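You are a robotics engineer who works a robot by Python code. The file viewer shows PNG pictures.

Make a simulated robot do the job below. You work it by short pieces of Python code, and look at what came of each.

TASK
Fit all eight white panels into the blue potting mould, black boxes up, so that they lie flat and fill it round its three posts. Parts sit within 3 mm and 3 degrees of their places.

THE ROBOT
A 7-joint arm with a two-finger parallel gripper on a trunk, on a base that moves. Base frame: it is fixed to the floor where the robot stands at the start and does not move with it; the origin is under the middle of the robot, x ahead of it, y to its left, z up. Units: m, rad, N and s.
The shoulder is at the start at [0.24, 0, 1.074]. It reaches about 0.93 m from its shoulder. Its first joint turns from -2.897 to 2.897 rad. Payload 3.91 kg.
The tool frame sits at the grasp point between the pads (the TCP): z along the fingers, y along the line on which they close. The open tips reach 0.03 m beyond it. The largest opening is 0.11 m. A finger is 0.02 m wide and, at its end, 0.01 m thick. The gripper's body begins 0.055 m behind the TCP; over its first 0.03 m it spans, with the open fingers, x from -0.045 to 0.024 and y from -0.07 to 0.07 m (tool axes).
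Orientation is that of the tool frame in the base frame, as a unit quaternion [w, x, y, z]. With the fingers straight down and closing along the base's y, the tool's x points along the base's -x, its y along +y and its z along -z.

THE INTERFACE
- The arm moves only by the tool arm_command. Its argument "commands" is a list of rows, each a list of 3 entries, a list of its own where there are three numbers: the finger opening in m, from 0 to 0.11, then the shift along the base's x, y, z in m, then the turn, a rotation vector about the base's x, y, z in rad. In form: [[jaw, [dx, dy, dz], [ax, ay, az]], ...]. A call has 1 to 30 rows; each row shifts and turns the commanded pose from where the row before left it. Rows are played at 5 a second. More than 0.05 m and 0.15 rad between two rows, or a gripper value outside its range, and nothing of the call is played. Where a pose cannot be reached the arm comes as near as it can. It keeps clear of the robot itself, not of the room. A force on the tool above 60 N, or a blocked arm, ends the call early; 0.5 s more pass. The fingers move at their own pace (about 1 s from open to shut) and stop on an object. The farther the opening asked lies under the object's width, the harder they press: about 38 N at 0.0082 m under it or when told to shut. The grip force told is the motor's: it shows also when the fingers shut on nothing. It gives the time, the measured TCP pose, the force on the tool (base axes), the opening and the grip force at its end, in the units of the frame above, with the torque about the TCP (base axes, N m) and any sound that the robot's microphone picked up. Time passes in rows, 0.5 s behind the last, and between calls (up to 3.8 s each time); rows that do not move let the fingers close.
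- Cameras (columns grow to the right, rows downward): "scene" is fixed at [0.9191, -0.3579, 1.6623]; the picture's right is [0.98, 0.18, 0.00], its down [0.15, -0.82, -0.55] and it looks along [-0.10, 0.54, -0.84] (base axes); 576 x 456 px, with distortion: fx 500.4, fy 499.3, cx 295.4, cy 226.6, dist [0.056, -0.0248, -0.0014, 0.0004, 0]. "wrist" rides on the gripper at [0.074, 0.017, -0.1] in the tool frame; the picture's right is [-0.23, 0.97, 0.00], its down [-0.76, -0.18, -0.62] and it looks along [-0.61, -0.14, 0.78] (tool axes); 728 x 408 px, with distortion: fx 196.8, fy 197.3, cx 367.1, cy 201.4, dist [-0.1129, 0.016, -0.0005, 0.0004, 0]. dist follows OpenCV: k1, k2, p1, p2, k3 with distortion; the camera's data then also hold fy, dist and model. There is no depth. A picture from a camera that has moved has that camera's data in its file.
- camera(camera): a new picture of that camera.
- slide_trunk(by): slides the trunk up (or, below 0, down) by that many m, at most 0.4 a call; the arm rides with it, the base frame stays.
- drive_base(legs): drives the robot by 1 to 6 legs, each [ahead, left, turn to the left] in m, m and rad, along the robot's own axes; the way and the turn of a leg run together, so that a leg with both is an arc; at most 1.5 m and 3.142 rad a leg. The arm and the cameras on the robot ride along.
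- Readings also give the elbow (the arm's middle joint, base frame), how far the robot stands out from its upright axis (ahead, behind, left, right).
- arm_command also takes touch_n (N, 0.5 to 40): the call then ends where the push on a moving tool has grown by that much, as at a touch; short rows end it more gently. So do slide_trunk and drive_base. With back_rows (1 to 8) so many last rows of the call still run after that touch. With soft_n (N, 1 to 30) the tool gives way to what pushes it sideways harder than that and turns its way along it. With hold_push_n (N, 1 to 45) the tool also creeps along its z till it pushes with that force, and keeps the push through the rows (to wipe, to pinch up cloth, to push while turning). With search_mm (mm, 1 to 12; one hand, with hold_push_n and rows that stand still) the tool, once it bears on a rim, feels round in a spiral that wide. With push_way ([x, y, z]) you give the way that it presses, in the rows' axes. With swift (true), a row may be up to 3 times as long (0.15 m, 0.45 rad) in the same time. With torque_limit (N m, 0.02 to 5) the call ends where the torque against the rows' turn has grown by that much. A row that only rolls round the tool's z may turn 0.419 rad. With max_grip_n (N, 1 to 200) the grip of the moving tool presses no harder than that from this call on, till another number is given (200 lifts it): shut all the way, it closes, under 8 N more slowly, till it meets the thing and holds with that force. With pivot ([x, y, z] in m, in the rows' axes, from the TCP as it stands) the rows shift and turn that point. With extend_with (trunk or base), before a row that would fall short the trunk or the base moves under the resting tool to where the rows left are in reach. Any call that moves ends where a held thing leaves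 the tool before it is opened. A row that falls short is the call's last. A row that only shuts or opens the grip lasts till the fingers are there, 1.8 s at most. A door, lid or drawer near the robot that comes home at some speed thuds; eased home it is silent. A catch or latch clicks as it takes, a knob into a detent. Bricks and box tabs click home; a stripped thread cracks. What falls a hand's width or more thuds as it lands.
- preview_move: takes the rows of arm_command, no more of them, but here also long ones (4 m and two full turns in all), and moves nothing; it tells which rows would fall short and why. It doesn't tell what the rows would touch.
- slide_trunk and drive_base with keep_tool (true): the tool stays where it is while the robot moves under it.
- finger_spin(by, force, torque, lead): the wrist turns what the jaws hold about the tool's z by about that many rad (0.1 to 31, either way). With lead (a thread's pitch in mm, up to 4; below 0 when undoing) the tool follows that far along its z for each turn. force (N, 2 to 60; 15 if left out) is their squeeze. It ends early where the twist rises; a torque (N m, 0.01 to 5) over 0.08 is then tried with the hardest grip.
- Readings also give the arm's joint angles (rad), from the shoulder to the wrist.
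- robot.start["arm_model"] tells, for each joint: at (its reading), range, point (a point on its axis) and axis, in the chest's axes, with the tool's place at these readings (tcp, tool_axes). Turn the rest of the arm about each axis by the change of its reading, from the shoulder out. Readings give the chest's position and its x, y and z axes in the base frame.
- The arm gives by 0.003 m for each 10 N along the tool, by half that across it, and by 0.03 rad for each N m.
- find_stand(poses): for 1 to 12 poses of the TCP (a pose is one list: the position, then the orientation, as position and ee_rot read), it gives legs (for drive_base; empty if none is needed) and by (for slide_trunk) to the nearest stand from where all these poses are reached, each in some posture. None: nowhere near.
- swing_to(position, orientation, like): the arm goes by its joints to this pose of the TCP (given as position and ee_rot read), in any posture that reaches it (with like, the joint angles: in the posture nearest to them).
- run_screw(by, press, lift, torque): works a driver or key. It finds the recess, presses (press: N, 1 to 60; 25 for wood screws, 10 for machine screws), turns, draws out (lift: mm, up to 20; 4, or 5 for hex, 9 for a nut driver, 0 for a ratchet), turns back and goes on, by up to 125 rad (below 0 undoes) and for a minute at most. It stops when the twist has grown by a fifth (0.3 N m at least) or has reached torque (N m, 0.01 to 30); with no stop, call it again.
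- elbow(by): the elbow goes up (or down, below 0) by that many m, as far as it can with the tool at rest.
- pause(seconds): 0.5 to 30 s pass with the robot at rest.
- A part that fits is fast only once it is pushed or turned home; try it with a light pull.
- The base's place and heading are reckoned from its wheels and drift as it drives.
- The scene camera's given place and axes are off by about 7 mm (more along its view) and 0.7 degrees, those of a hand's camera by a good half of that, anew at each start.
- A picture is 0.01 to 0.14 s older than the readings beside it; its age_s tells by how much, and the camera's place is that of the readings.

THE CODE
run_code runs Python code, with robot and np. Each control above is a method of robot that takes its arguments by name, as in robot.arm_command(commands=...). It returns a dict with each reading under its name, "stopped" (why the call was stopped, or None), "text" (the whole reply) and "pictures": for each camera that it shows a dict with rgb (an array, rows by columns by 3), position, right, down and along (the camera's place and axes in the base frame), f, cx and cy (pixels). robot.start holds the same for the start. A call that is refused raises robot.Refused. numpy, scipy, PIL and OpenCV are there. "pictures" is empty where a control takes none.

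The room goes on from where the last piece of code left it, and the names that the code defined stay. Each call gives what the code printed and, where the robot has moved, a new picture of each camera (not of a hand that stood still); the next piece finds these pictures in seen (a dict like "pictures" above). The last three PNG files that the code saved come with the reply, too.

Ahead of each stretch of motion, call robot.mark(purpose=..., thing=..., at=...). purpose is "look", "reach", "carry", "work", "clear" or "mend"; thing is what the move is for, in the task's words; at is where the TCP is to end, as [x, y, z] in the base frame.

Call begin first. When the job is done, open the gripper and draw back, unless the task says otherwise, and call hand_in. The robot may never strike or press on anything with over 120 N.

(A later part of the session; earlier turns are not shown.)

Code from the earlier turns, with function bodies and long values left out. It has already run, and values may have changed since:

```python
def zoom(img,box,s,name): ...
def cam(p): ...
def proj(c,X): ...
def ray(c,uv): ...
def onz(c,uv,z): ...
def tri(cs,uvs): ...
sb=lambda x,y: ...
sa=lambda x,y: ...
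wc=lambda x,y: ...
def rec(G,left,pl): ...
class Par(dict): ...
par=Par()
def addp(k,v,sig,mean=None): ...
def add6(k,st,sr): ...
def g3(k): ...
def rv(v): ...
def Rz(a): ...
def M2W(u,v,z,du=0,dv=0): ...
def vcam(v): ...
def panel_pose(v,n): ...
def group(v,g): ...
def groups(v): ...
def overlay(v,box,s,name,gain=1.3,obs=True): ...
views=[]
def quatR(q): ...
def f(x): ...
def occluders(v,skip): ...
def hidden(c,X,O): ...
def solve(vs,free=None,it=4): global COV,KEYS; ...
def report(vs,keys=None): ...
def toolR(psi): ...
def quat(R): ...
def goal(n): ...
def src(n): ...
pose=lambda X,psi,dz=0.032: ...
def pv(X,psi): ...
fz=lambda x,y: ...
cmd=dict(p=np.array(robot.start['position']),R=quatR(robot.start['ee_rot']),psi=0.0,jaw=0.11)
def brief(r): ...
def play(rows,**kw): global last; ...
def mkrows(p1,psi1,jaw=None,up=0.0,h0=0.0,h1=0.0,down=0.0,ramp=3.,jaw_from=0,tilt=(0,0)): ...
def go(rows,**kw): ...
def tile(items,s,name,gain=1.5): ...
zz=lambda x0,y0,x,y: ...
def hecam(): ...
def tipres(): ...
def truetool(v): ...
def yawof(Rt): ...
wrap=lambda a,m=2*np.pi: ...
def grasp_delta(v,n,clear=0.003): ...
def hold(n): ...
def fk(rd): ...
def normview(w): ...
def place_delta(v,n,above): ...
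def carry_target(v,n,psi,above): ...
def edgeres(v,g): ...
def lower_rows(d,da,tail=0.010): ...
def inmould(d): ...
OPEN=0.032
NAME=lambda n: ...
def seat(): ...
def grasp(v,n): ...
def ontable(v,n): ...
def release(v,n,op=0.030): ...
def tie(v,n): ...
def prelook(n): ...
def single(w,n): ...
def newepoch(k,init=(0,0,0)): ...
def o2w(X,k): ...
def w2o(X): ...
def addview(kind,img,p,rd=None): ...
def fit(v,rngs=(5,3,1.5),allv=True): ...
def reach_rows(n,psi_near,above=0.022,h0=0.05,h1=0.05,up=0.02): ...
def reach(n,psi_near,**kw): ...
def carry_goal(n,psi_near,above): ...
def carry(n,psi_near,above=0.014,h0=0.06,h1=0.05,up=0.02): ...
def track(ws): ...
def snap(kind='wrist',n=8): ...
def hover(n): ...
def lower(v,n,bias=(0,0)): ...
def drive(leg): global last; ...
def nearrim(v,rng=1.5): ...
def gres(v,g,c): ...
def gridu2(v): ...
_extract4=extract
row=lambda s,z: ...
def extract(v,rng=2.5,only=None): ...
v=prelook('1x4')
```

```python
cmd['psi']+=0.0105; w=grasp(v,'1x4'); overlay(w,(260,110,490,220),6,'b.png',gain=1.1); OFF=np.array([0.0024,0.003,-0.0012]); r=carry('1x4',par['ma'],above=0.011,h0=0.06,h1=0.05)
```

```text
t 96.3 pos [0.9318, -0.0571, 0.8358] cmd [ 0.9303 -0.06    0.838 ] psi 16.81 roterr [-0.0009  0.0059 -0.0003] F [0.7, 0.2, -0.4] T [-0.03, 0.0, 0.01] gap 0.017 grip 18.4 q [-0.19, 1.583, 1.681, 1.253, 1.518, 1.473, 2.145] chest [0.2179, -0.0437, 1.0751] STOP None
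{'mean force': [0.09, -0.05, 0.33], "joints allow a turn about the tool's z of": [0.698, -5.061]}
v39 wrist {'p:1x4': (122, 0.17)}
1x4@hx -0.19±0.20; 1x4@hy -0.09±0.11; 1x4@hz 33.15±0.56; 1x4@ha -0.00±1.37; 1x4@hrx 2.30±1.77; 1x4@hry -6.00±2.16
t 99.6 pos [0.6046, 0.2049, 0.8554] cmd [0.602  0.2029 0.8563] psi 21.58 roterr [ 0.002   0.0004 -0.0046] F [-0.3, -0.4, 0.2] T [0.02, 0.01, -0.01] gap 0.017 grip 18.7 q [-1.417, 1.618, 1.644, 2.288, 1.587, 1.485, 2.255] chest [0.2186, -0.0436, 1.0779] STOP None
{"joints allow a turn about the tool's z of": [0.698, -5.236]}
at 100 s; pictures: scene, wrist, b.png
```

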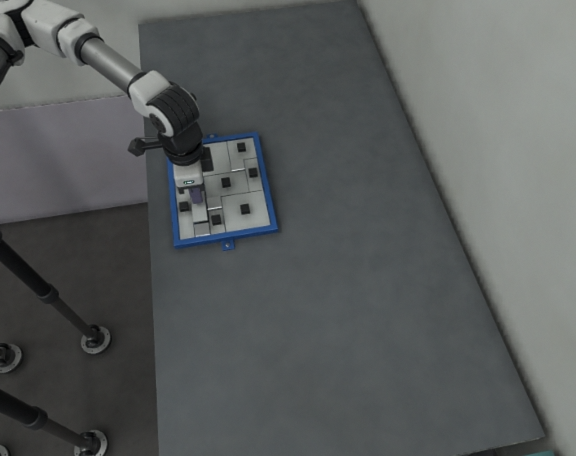

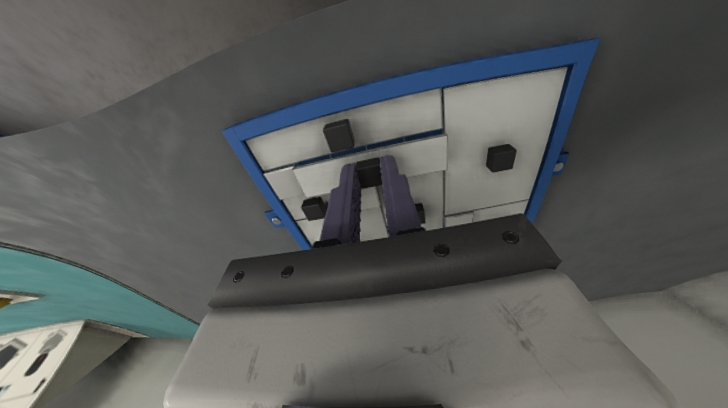

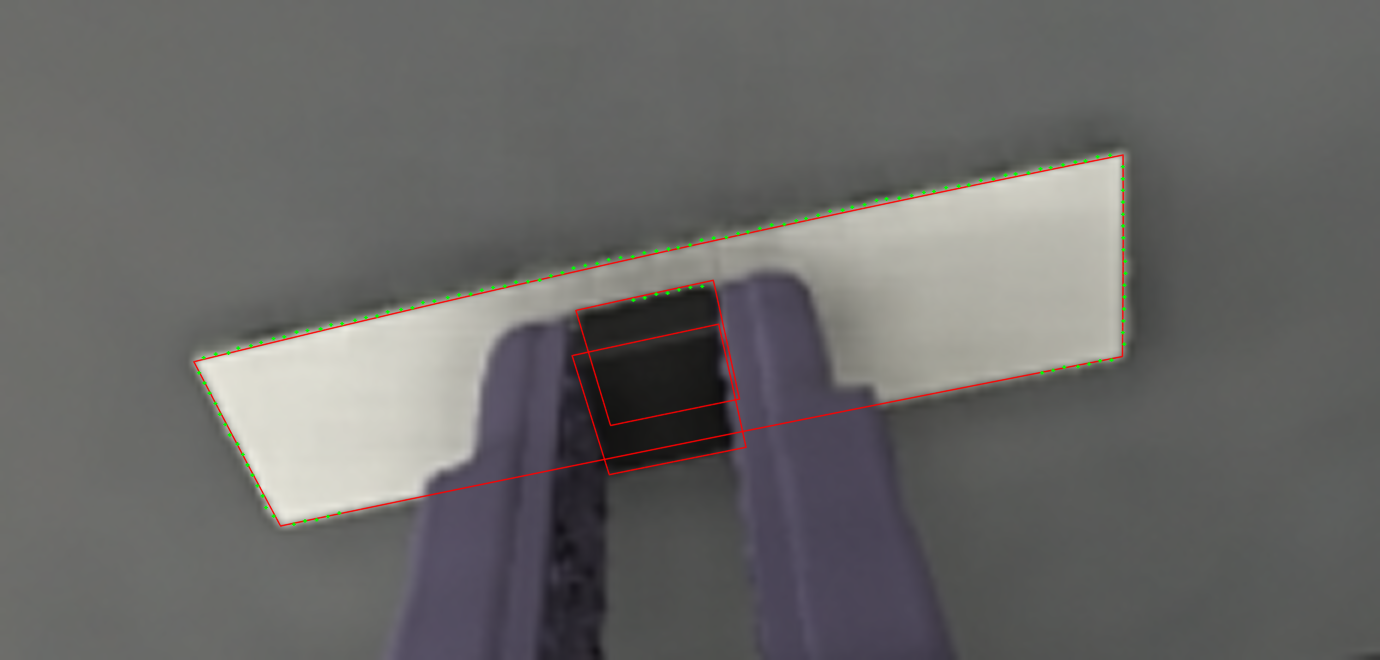

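```python
v,d,da=hover('1x4'); print(edgeres(v,'p:1x4'))
v['skip']={'p:1x4'}; extract(v,1.5); solve(views,it=2); d,da,_=place_delta(v,'1x4',0); print(inmould(d),da)
```

```text
v40 wrist {'grid': (3, 0.15), 'posts': (14, 0.09), 'rimo': (130, 0.16), 'rimi': (79, 0.15), 'p:3x4': (177, 0.39), 'p:3x3': (15, 0.23), 'p:2x3': (13, 0.22), 'p:1x5': (192, 0.22), 'p:2x2': (31, 0.31), 'p:1x4': (116, 0.3), 'p:1x2': (16, 0.35)}
pitch 30.09±0.02; gap 2.36±0.05; th 3.33±0.06; wi -0.09±0.03; 1x4@hx -0.37±0.19; 1x4@hy -0.14±0.11; 1x4@hz 33.54±0.56; 1x4@ha -0.54±1.27; 1x4@hrx 3.62±1.73; 1x4@hry -5.66±2.10; v40t0 1.44±0.26; v40r0 -1.82±0.98; v40t1 -2.13±0.22; v40r1 0.72±1.33; v40t2 -0.50±0.14; v40r2 -6.20±1.16; v40tf -0.02±0.18
delta [  0.58   0.17 -10.09] 0.00522412725934196 [-0.0059  0.0008  1.    ]
v39 tip-cmd [ 2.18  3.02 -1.53] rot [ 1.4  6.4 -0.3]
v40 tip-cmd [ 1.85  2.58 -1.68] rot [ 0.5  0.7 -4.7]
3x4 off [ 0.68 -0.61] deg -0.04
3x3 off [-0.23 -0.01] deg -0.08
2x3 off [ 0.23 -0.25] deg -0.15
1x5 off [-0.12 -0.5 ] deg 0.09
2x2 off [ 0.43 -0.39] deg 0.06
1x3 off [-0.29 -0.12] deg -0.47
1x2 off [ 0.05 -0.24] deg -0.11
{0: (15, 0.16, False), 1: (8, 0.33, False), 2: (16, 0.46, False), 3: (77, -0.02, True)}
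[  0.73   0.15 -10.48] 0.004569829302777051
at 100 s; pictures: a.png
```

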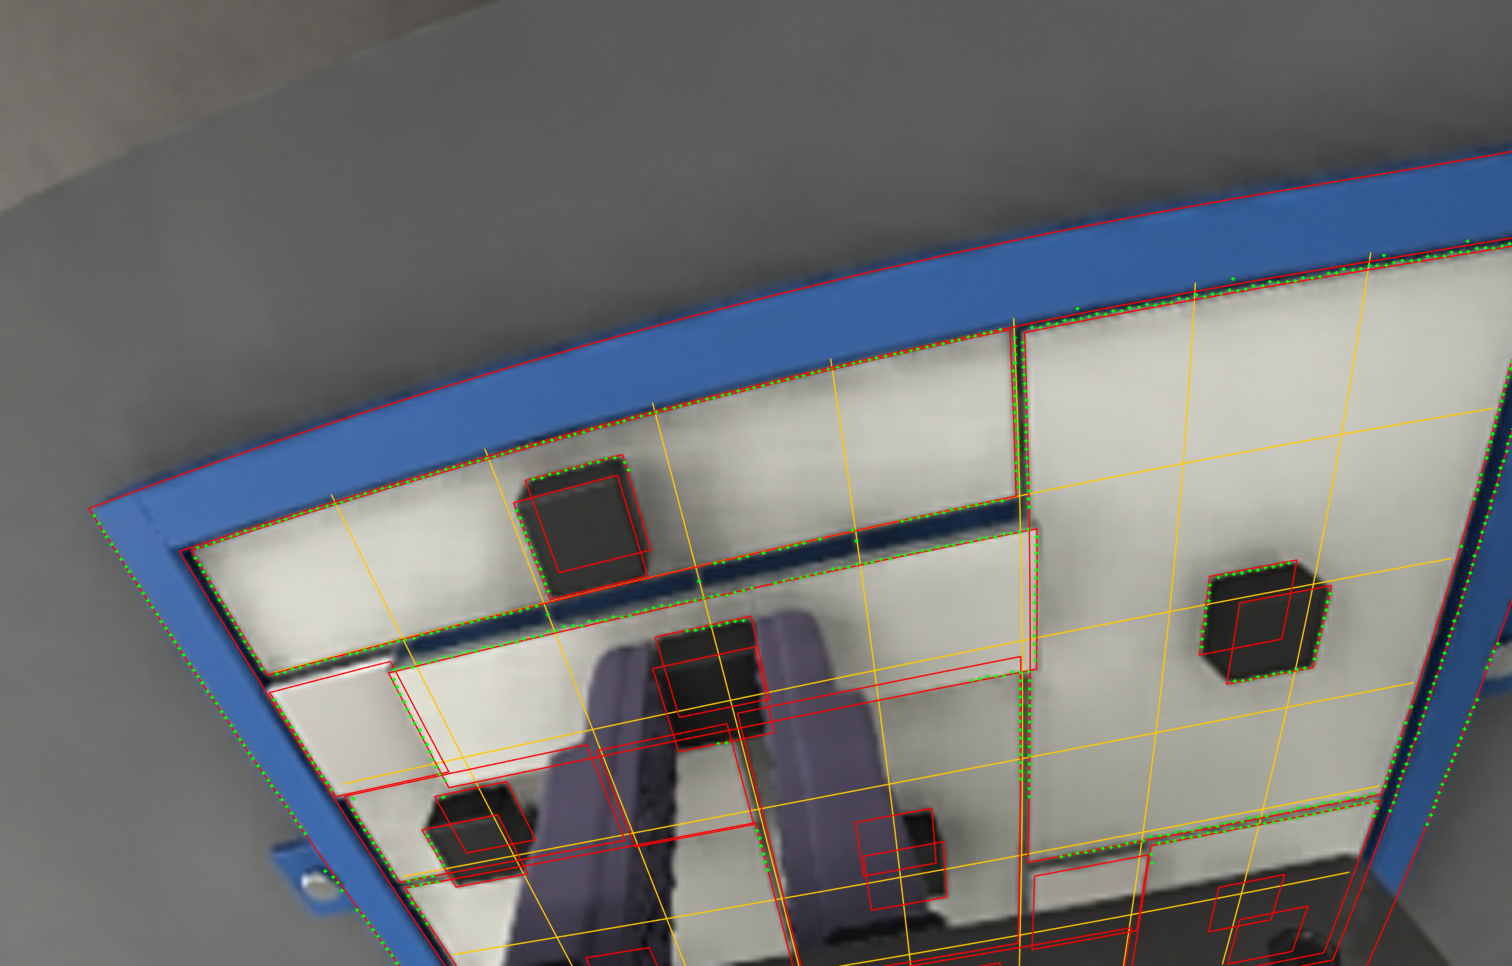

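```python
d,da,_=place_delta(v,'1x4',0.0075); d=d+Rz(par['ma'])@[-0.0001,-0.0004,0]; print(inmould(d),da)
r=play([[0.,[float(d[0]*f),float(d[1]*f),float(d[2]*g)],[0,0,float(da*f)]] for f,g in((.7,.45),(.3,.55))],touch_n=6)
```

```text
[ 0.63 -0.25 -2.98] 0.004569829302777051
t 100.2 pos [0.6047, 0.2042, 0.8526] cmd [0.6026 0.2029 0.8533] psi 21.84 roterr [ 0.     0.    -0.001] F [0.7, 0.3, 0.4] T [-0.01, 0.0, -0.03] gap 0.017 grip 19.1 q [-1.414, 1.614, 1.651, 2.285, 1.592, 1.482, 2.246] chest [0.2186, -0.0436, 1.0779] STOP None
{"joints allow a turn about the tool's z of": [0.698, -5.236]}
at 100 s; pictures: scene, wrist
```

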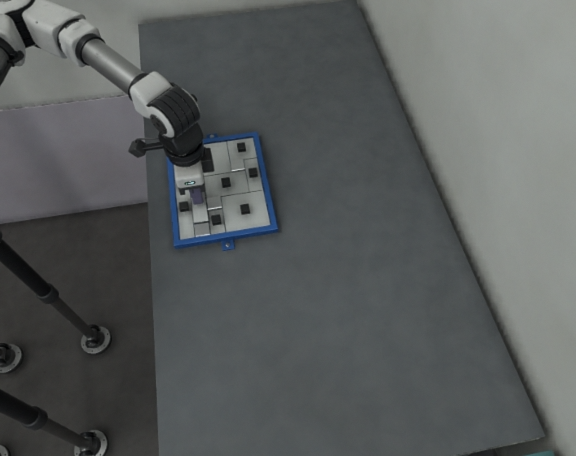

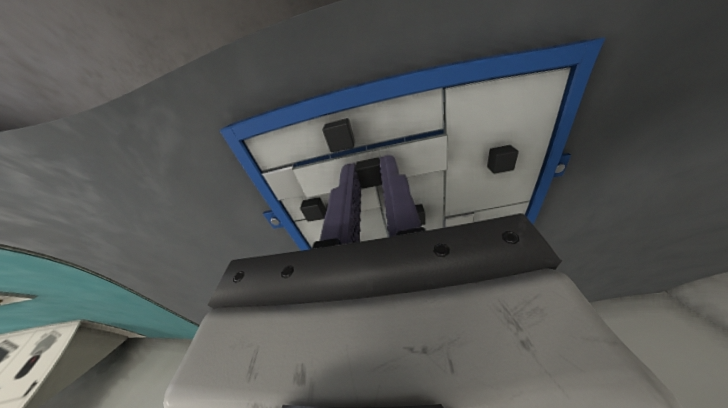

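```python
v,d,da=hover('1x4'); print(edgeres(v,'p:1x4'))
v['skip']={'p:1x4'}; extract(v,1.5); solve(views,it=2); d,da,_=place_delta(v,'1x4',0); print(inmould(d),da)
```

```text
v41 wrist {'grid': (4, 0.12), 'posts': (14, 0.13), 'rimo': (129, 0.15), 'rimi': (85, 0.16), 'p:3x4': (169, 0.42), 'p:3x3': (8, 0.31), 'p:2x3': (15, 0.24), 'p:1x5': (183, 0.24), 'p:2x2': (28, 0.25), 'p:1x4': (117, 0.32), 'p:1x2': (16, 0.17)}
pitch 30.08±0.02; gap 2.36±0.05; th 3.35±0.06; wi -0.09±0.03; 1x4@hx -0.34±0.19; 1x4@hy -0.10±0.11; 1x4@hz 33.47±0.56; 1x4@ha -0.33±1.27; 1x4@hrx 3.36±1.73; 1x4@hry -5.65±2.08; v41t0 1.82±0.24; v41r0 -0.49±0.92; v41t1 -0.94±0.21; v41r1 0.96±1.30; v41t2 -0.19±0.14; v41r2 -7.46±1.01; v41tf 0.09±0.18
delta [-0.2   0.31 -8.  ] -0.0022010847063427263 [-0.0052  0.001   1.    ]
v40 tip-cmd [ 1.88  2.39 -1.67] rot [ 0.6  0.7 -4.2]
v41 tip-cmd [ 2.    2.53 -0.84] rot [ 0.1  1.3 -1.9]
3x4 off [ 0.65 -0.61] deg -0.02
3x3 off [-0.24 -0.01] deg -0.06
2x3 off [ 0.23 -0.25] deg -0.15
1x5 off [-0.08 -0.49] deg 0.12
2x2 off [ 0.44 -0.4 ] deg 0.06
1x3 off [-0.31 -0.12] deg -0.48
1x2 off [ 0.06 -0.22] deg -0.11
{0: (15, 0.19, False), 1: (9, 0.33, False), 2: (16, 0.52, False), 3: (77, -0.01, True)}
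[-0.07  0.3  -8.31] -0.0023130402707651765
at 100 s; pictures: a.png
```

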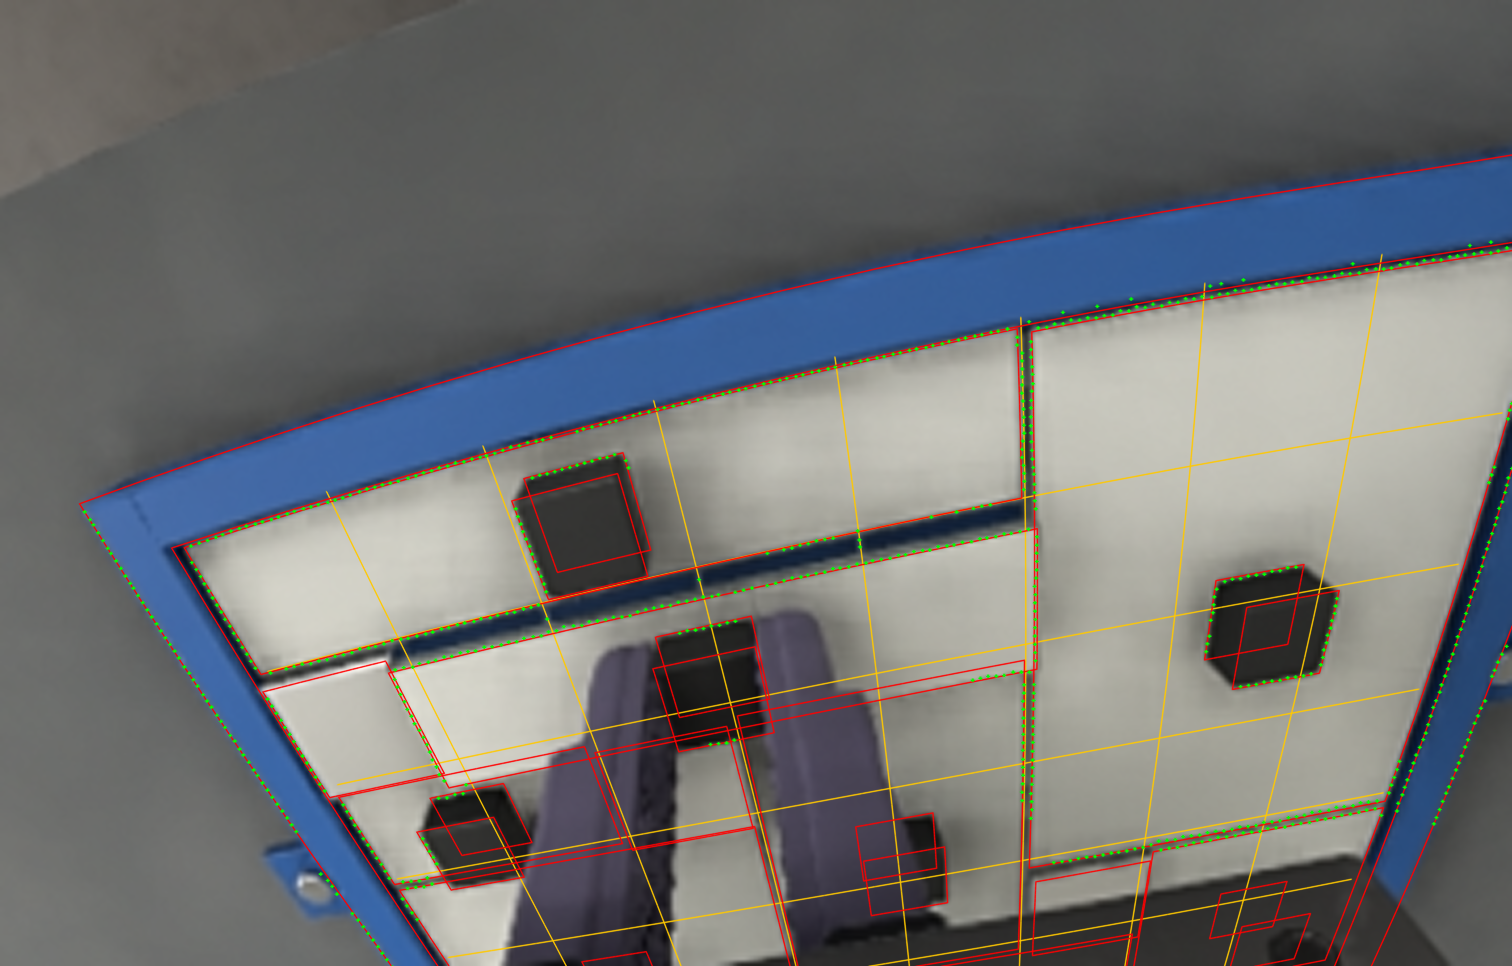

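```python
dz=float(d[2])+0.0003
r=play([row(-0.00015,dz*.15)]+[row(0,dz*g) for g in(.25,.25,.22,.13)]+[row(0,0)]*2,touch_n=6)
```

```text
t 101.8 pos [0.6042, 0.2046, 0.8442] cmd [0.6027 0.2028 0.8453] psi 21.84 roterr [ 0.     0.    -0.001] F [-0.5, -0.5, 0.6] T [-0.04, 0.01, -0.01] gap 0.017 grip 19.2 q [-1.41, 1.606, 1.672, 2.283, 1.611, 1.471, 2.244] chest [0.2185, -0.0436, 1.0779] STOP None
{'mean force': [-0.29, -0.01, 0.07], "joints allow a turn about the tool's z of": [0.698, -5.236]}
at 102 s; pictures: scene, wrist
```

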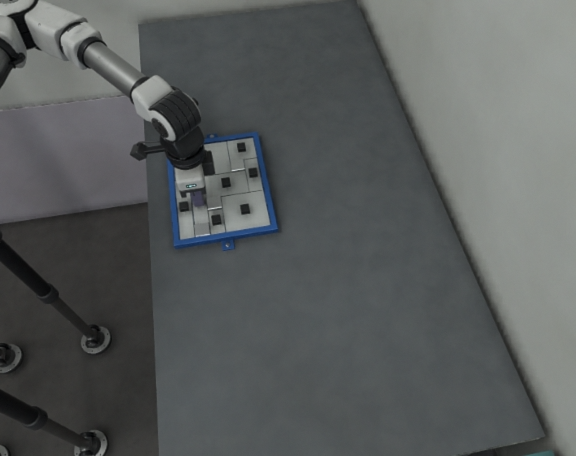

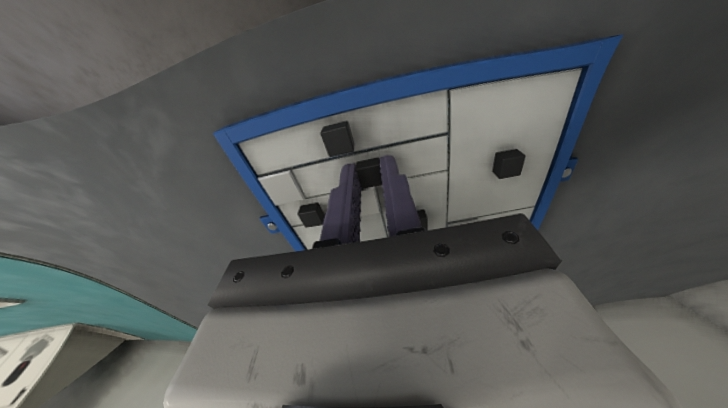

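```python
v,d,da=hover('1x4'); print(edgeres(v,'p:1x4'))
v['skip']={'p:1x4'}; extract(v,1.5); solve(views,it=2); d,da,_=place_delta(v,'1x4',0); print(inmould(d),da); tile([(v['img'],(240,80,480,240))],6,'b.png',1.15)
```

```text
v42 wrist {'posts': (16, 0.15), 'rimo': (125, 0.17), 'rimi': (89, 0.28), 'p:3x4': (155, 0.26), 'p:3x3': (13, 0.45), 'p:2x3': (22, 0.24), 'p:1x5': (175, 0.21), 'p:1x4': (79, 0.24), 'p:1x2': (19, 0.34)}
pitch 30.08±0.02; gap 2.36±0.05; th 3.37±0.06; wi -0.09±0.03; 1x4@hx -0.22±0.19; 1x4@hy -0.08±0.11; 1x4@hz 33.14±0.56; 1x4@ha -0.27±1.27; 1x4@hrx 2.38±1.76; 1x4@hry -5.65±2.11; v42t0 2.65±0.23; v42r0 -0.18±1.00; v42t1 -1.63±0.22; v42r1 0.98±1.31; v42t2 -0.24±0.13; v42r2 -6.01±0.94; v42tf 0.64±0.18
delta [-0.48  0.68 -0.03] -0.002880423423845646 [-0.0052 -0.0004  1.    ]
v41 tip-cmd [ 1.86  2.46 -0.83] rot [ 0.3  1.2 -2.2]
v42 tip-cmd [ 2.38  2.42 -1.1 ] rot [ 0.6  1.  -1.1]
3x4 off [ 0.65 -0.63] deg -0.03
3x3 off [-0.24 -0.  ] deg -0.03
2x3 off [ 0.23 -0.25] deg -0.15
1x5 off [-0.18 -0.49] deg 0.07
2x2 off [ 0.43 -0.41] deg 0.06
1x3 off [-0.31 -0.12] deg -0.48
1x2 off [ 0.07 -0.22] deg -0.11
{0: (15, 0.09, False), 1: (9, 0.39, False), 2: (16, -0.27, False), 3: (39, -0.03, True)}
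[-0.52  0.69 -0.02] -0.0031768250884732785
at 102 s; pictures: a.png, b.png
```

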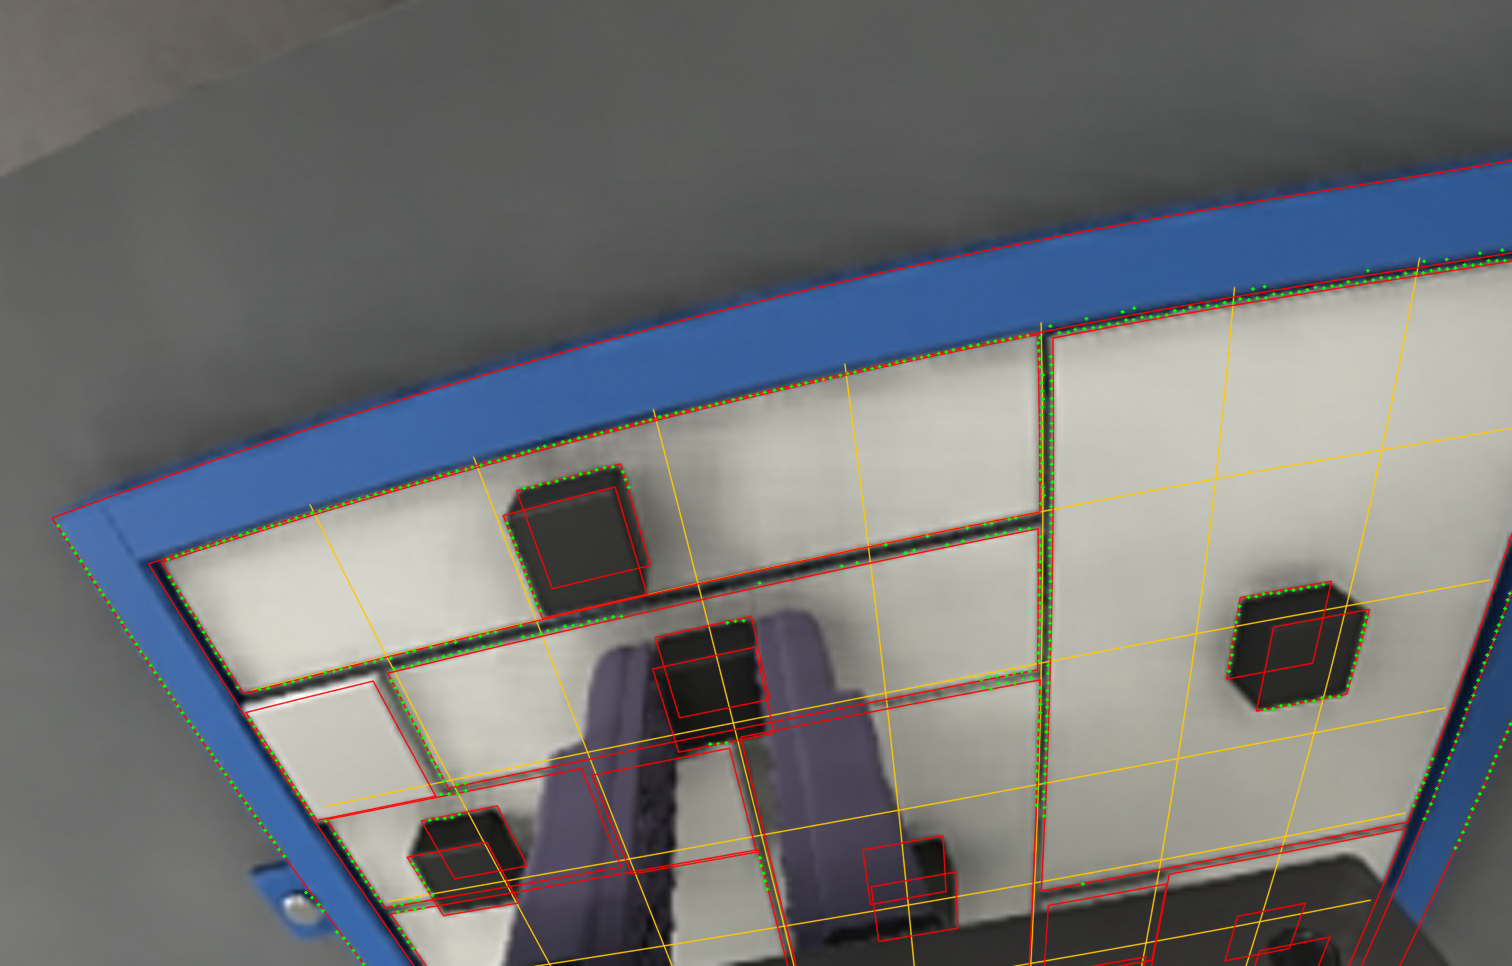

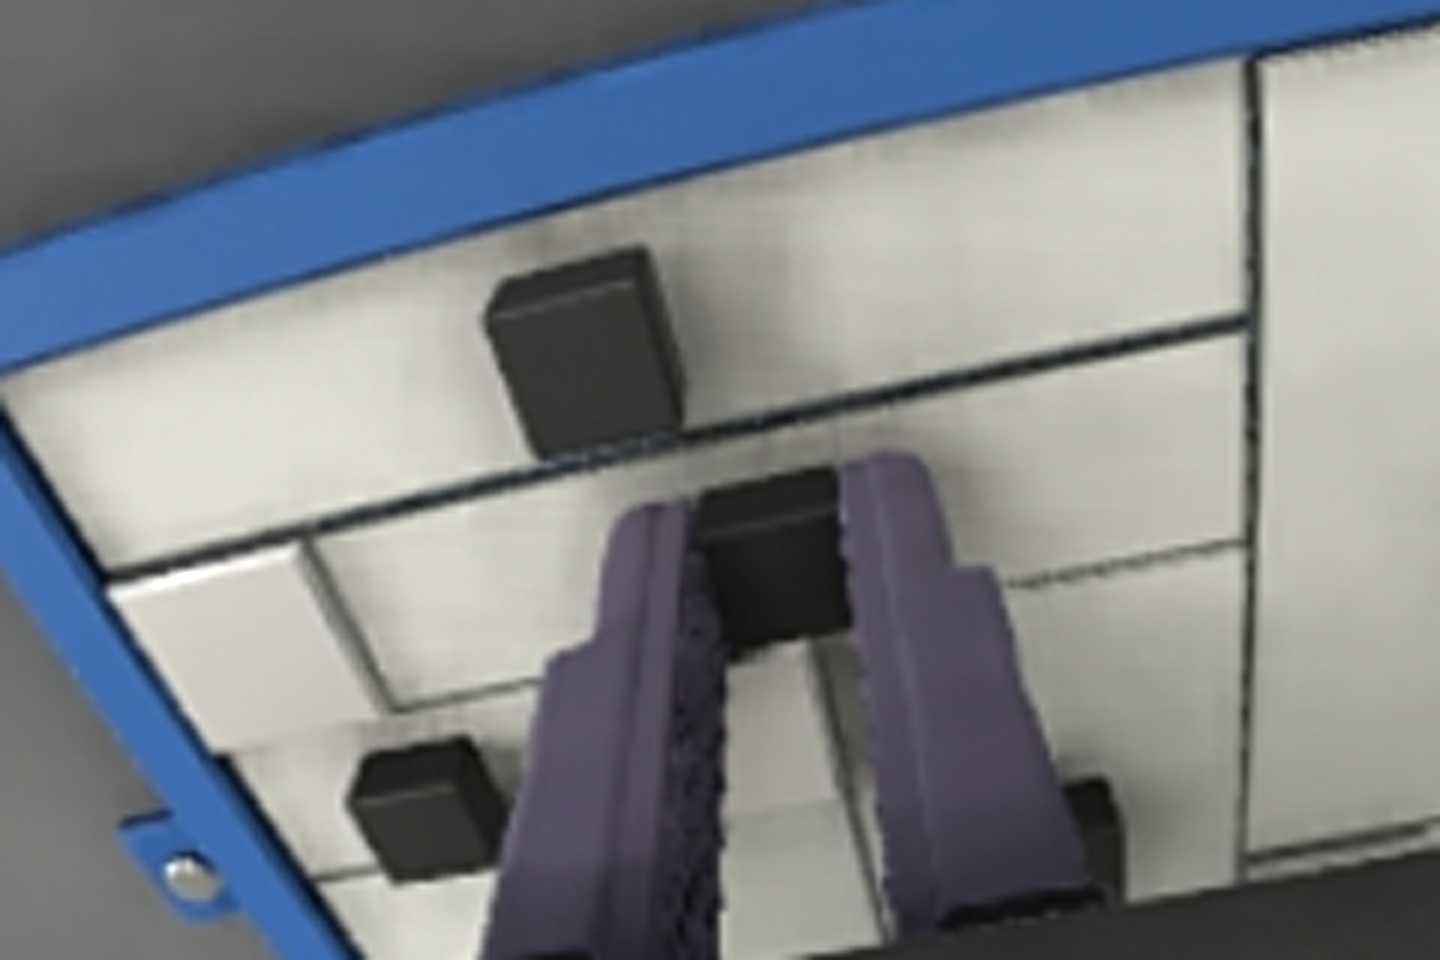

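```python
release(v,'1x4',OPEN); tg=np.array([0.635,0.29,1.0])
robot.mark(purpose='clear',thing='blue potting mould with its eight panels',at=list(map(float,tg)))
r=go(mkrows(tg,cmd['psi'],jaw=0.11,up=0.03,h0=0.05,jaw_from=3))
```

```text
t 102.6 pos [0.6042, 0.2046, 0.8442] cmd [0.6027 0.2028 0.8453] psi 21.84 roterr [ 0.     0.    -0.001] F [-0.1, 0.4, -0.5] T [-0.01, -0.02, -0.02] gap 0.032 grip 0.1 q [-1.41, 1.606, 1.672, 2.283, 1.611, 1.471, 2.244] chest [0.2185, -0.0436, 1.0779] STOP None
{'mean force': [0.11, -0.03, 0.07], "joints allow a turn about the tool's z of": [0.698, -5.236]}
t 104.6 pos [0.6379, 0.2908, 1.0003] cmd [0.635 0.29  1.   ] psi 21.84 roterr [-0.0008  0.0039  0.001 ] F [-0.6, 0.2, 0.0] T [0.01, -0.02, 0.0] gap 0.1101 grip 0.1 q [-1.395, 1.775, 1.37, 1.948, 1.304, 1.682, 2.527] chest [0.2185, -0.0436, 1.0779] STOP None
{"joints allow a turn about the tool's z of": [0.524, -1.92]}
at 105 s; pictures: scene, wrist
```

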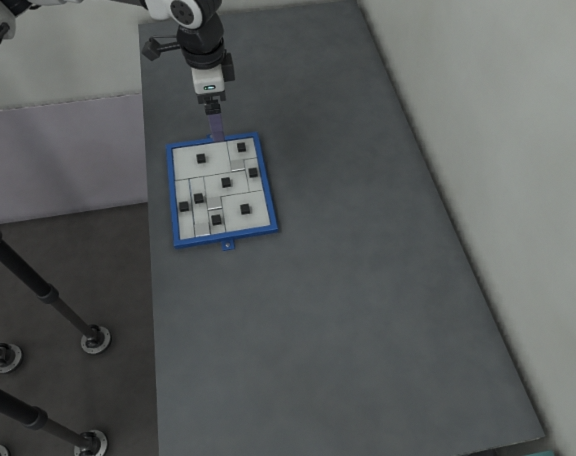

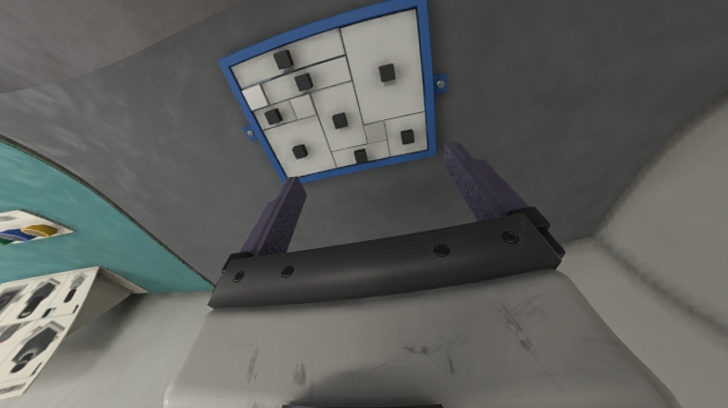

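```python
v=snap(); fit(v); report([v],lambda k:False); seat()
Sf=np.mean([robot.camera(camera='scene')['pictures']['scene']['rgb'].astype(np.float32) for i in range(10)],0)
tile([(v['img'],(270,40,490,220))],6,'a.png',1.15); overlay(v,(270,40,490,220),6,'b.png',gain=1.1,obs=False); zoom(Sf*1.25,(155,120,290,258),8,'c.png')
```

```text
v43 wrist {'posts': (11, 0.11), 'rimo': (272, 0.16), 'rimi': (11, 1.13), 'p:3x4': (168, 0.24), 'p:3x3': (96, 0.32), 'p:2x3': (100, 0.39), 'p:1x5': (130, 0.22), 'p:2x2': (74, 0.23), 'p:1x4': (105, 0.27), 'p:1x3': (60, 0.39), 'p:1x2': (50, 0.51)}

3x4 off [ 0.65 -0.62] deg -0.02
3x3 off [-0.23 -0.03] deg -0.03
2x3 off [ 0.23 -0.25] deg -0.14
1x5 off [-0.22 -0.48] deg 0.06
2x2 off [ 0.42 -0.41] deg 0.06
1x4 off [ 0.59 -0.66] deg 0.17
1x3 off [-0.3  -0.13] deg -0.49
1x2 off [ 0.08 -0.22] deg -0.12
at 105 s; pictures: a.png, b.png, c.png
```

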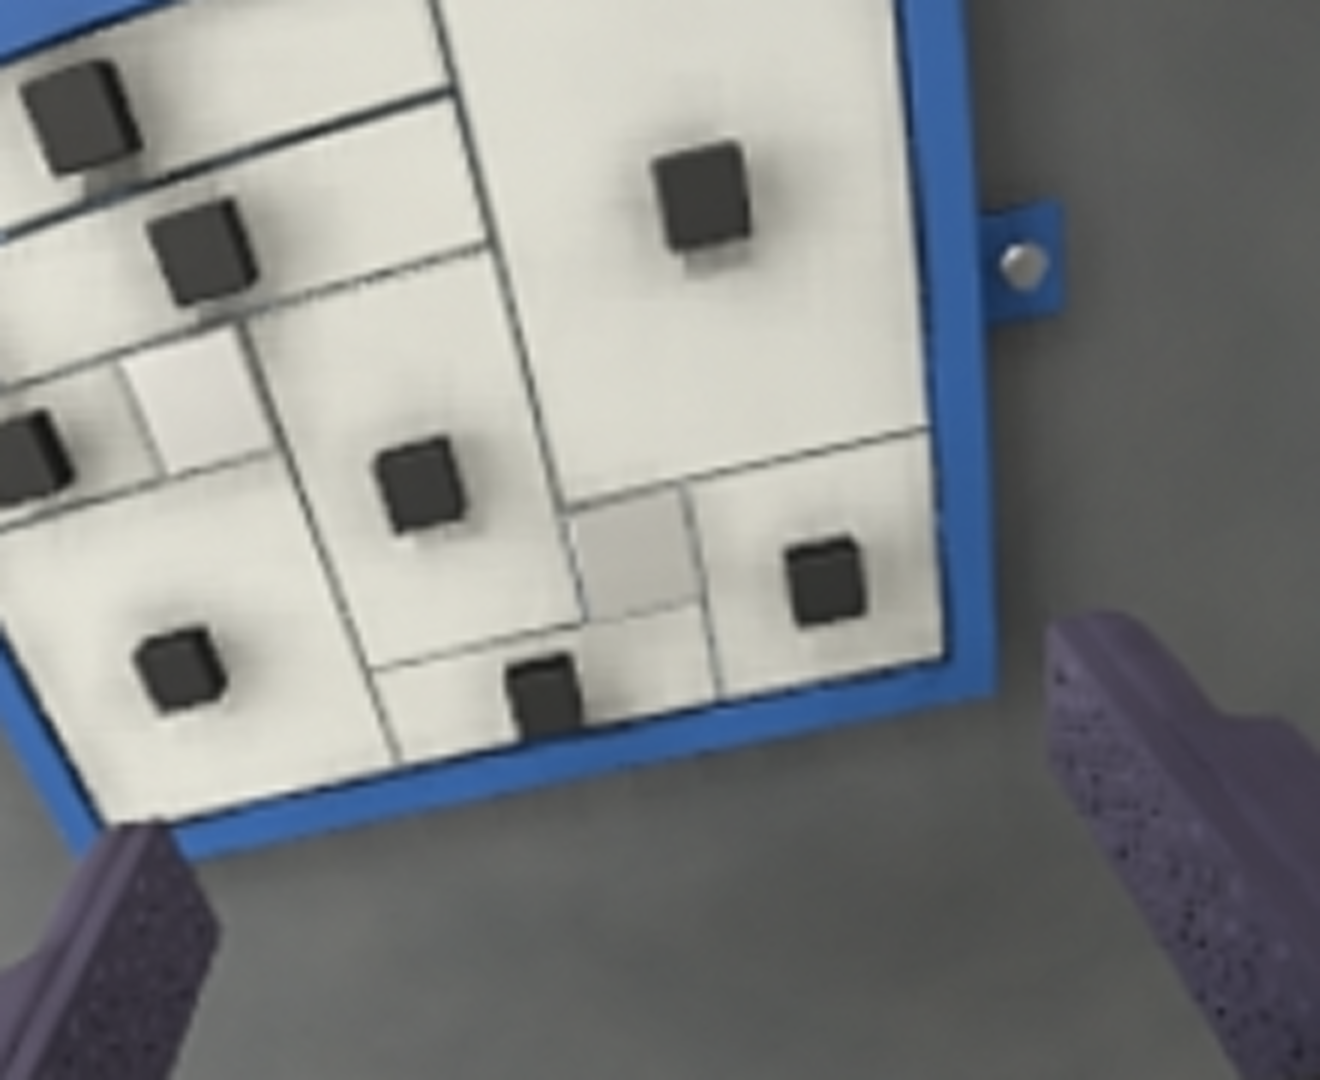

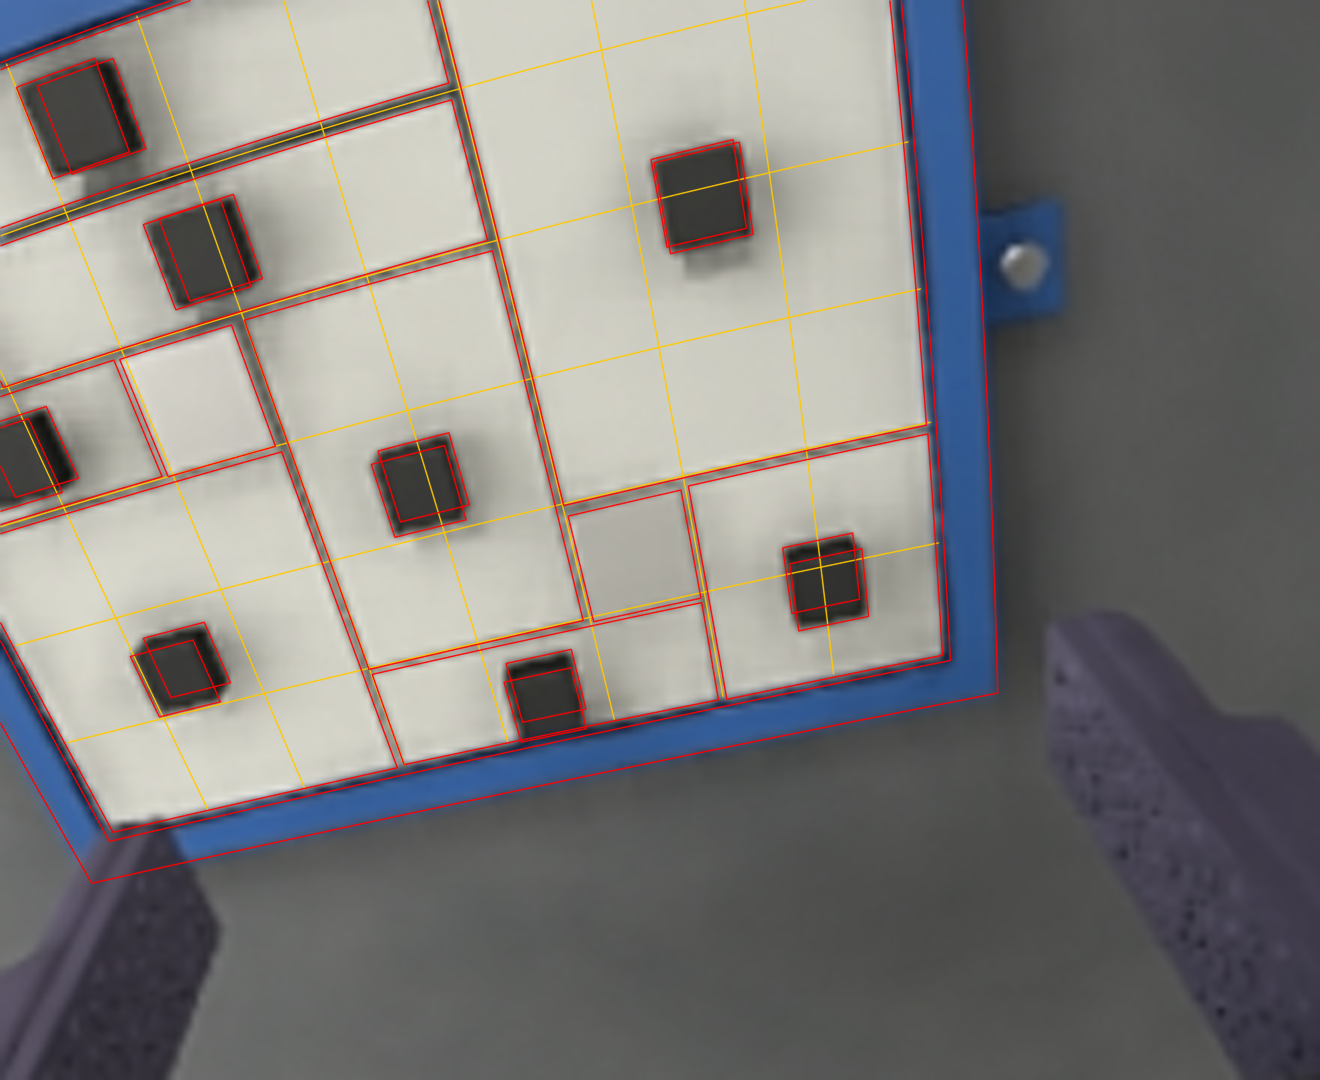

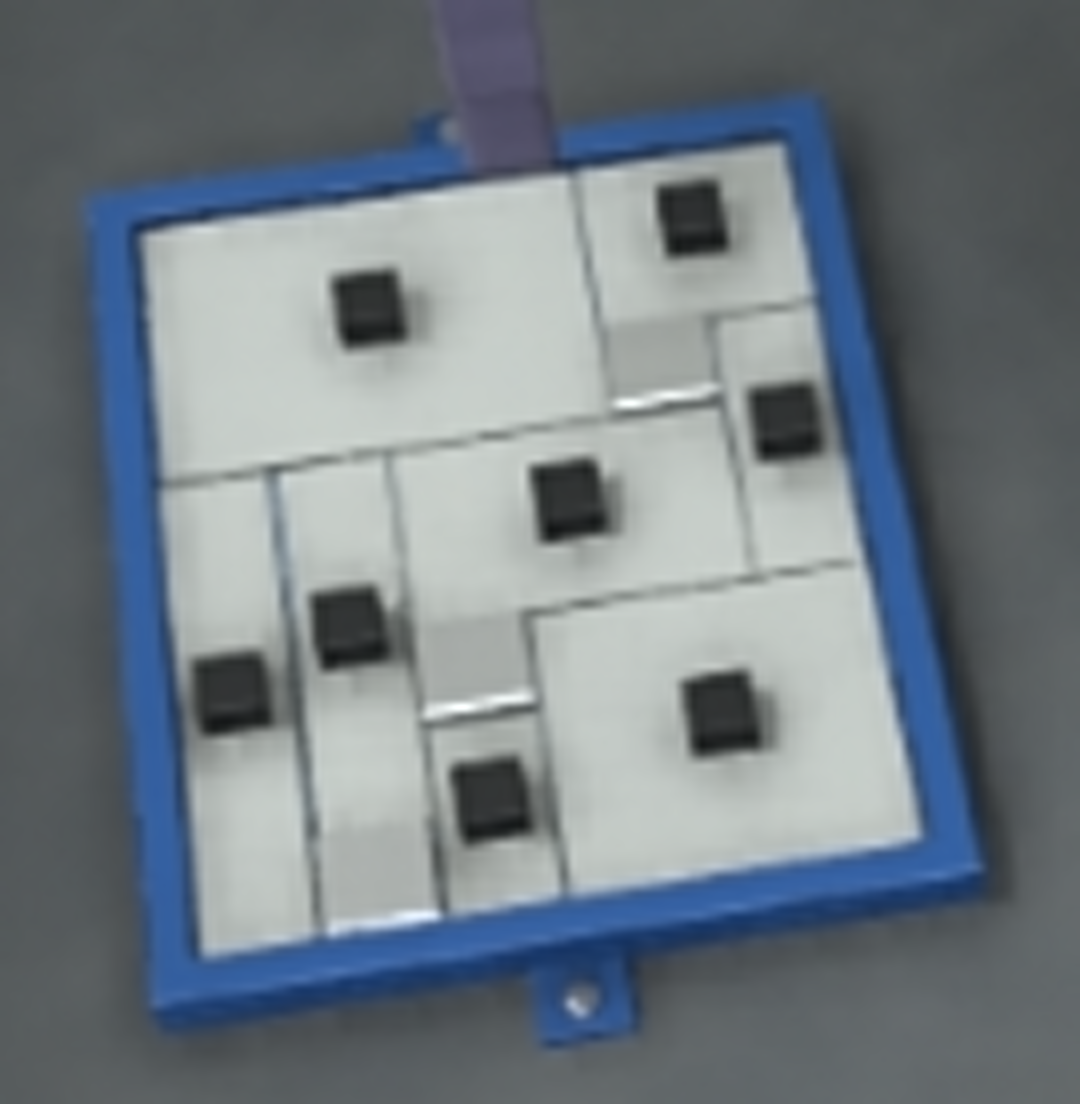

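Request:
hand_in()

```text
Handed in.
```

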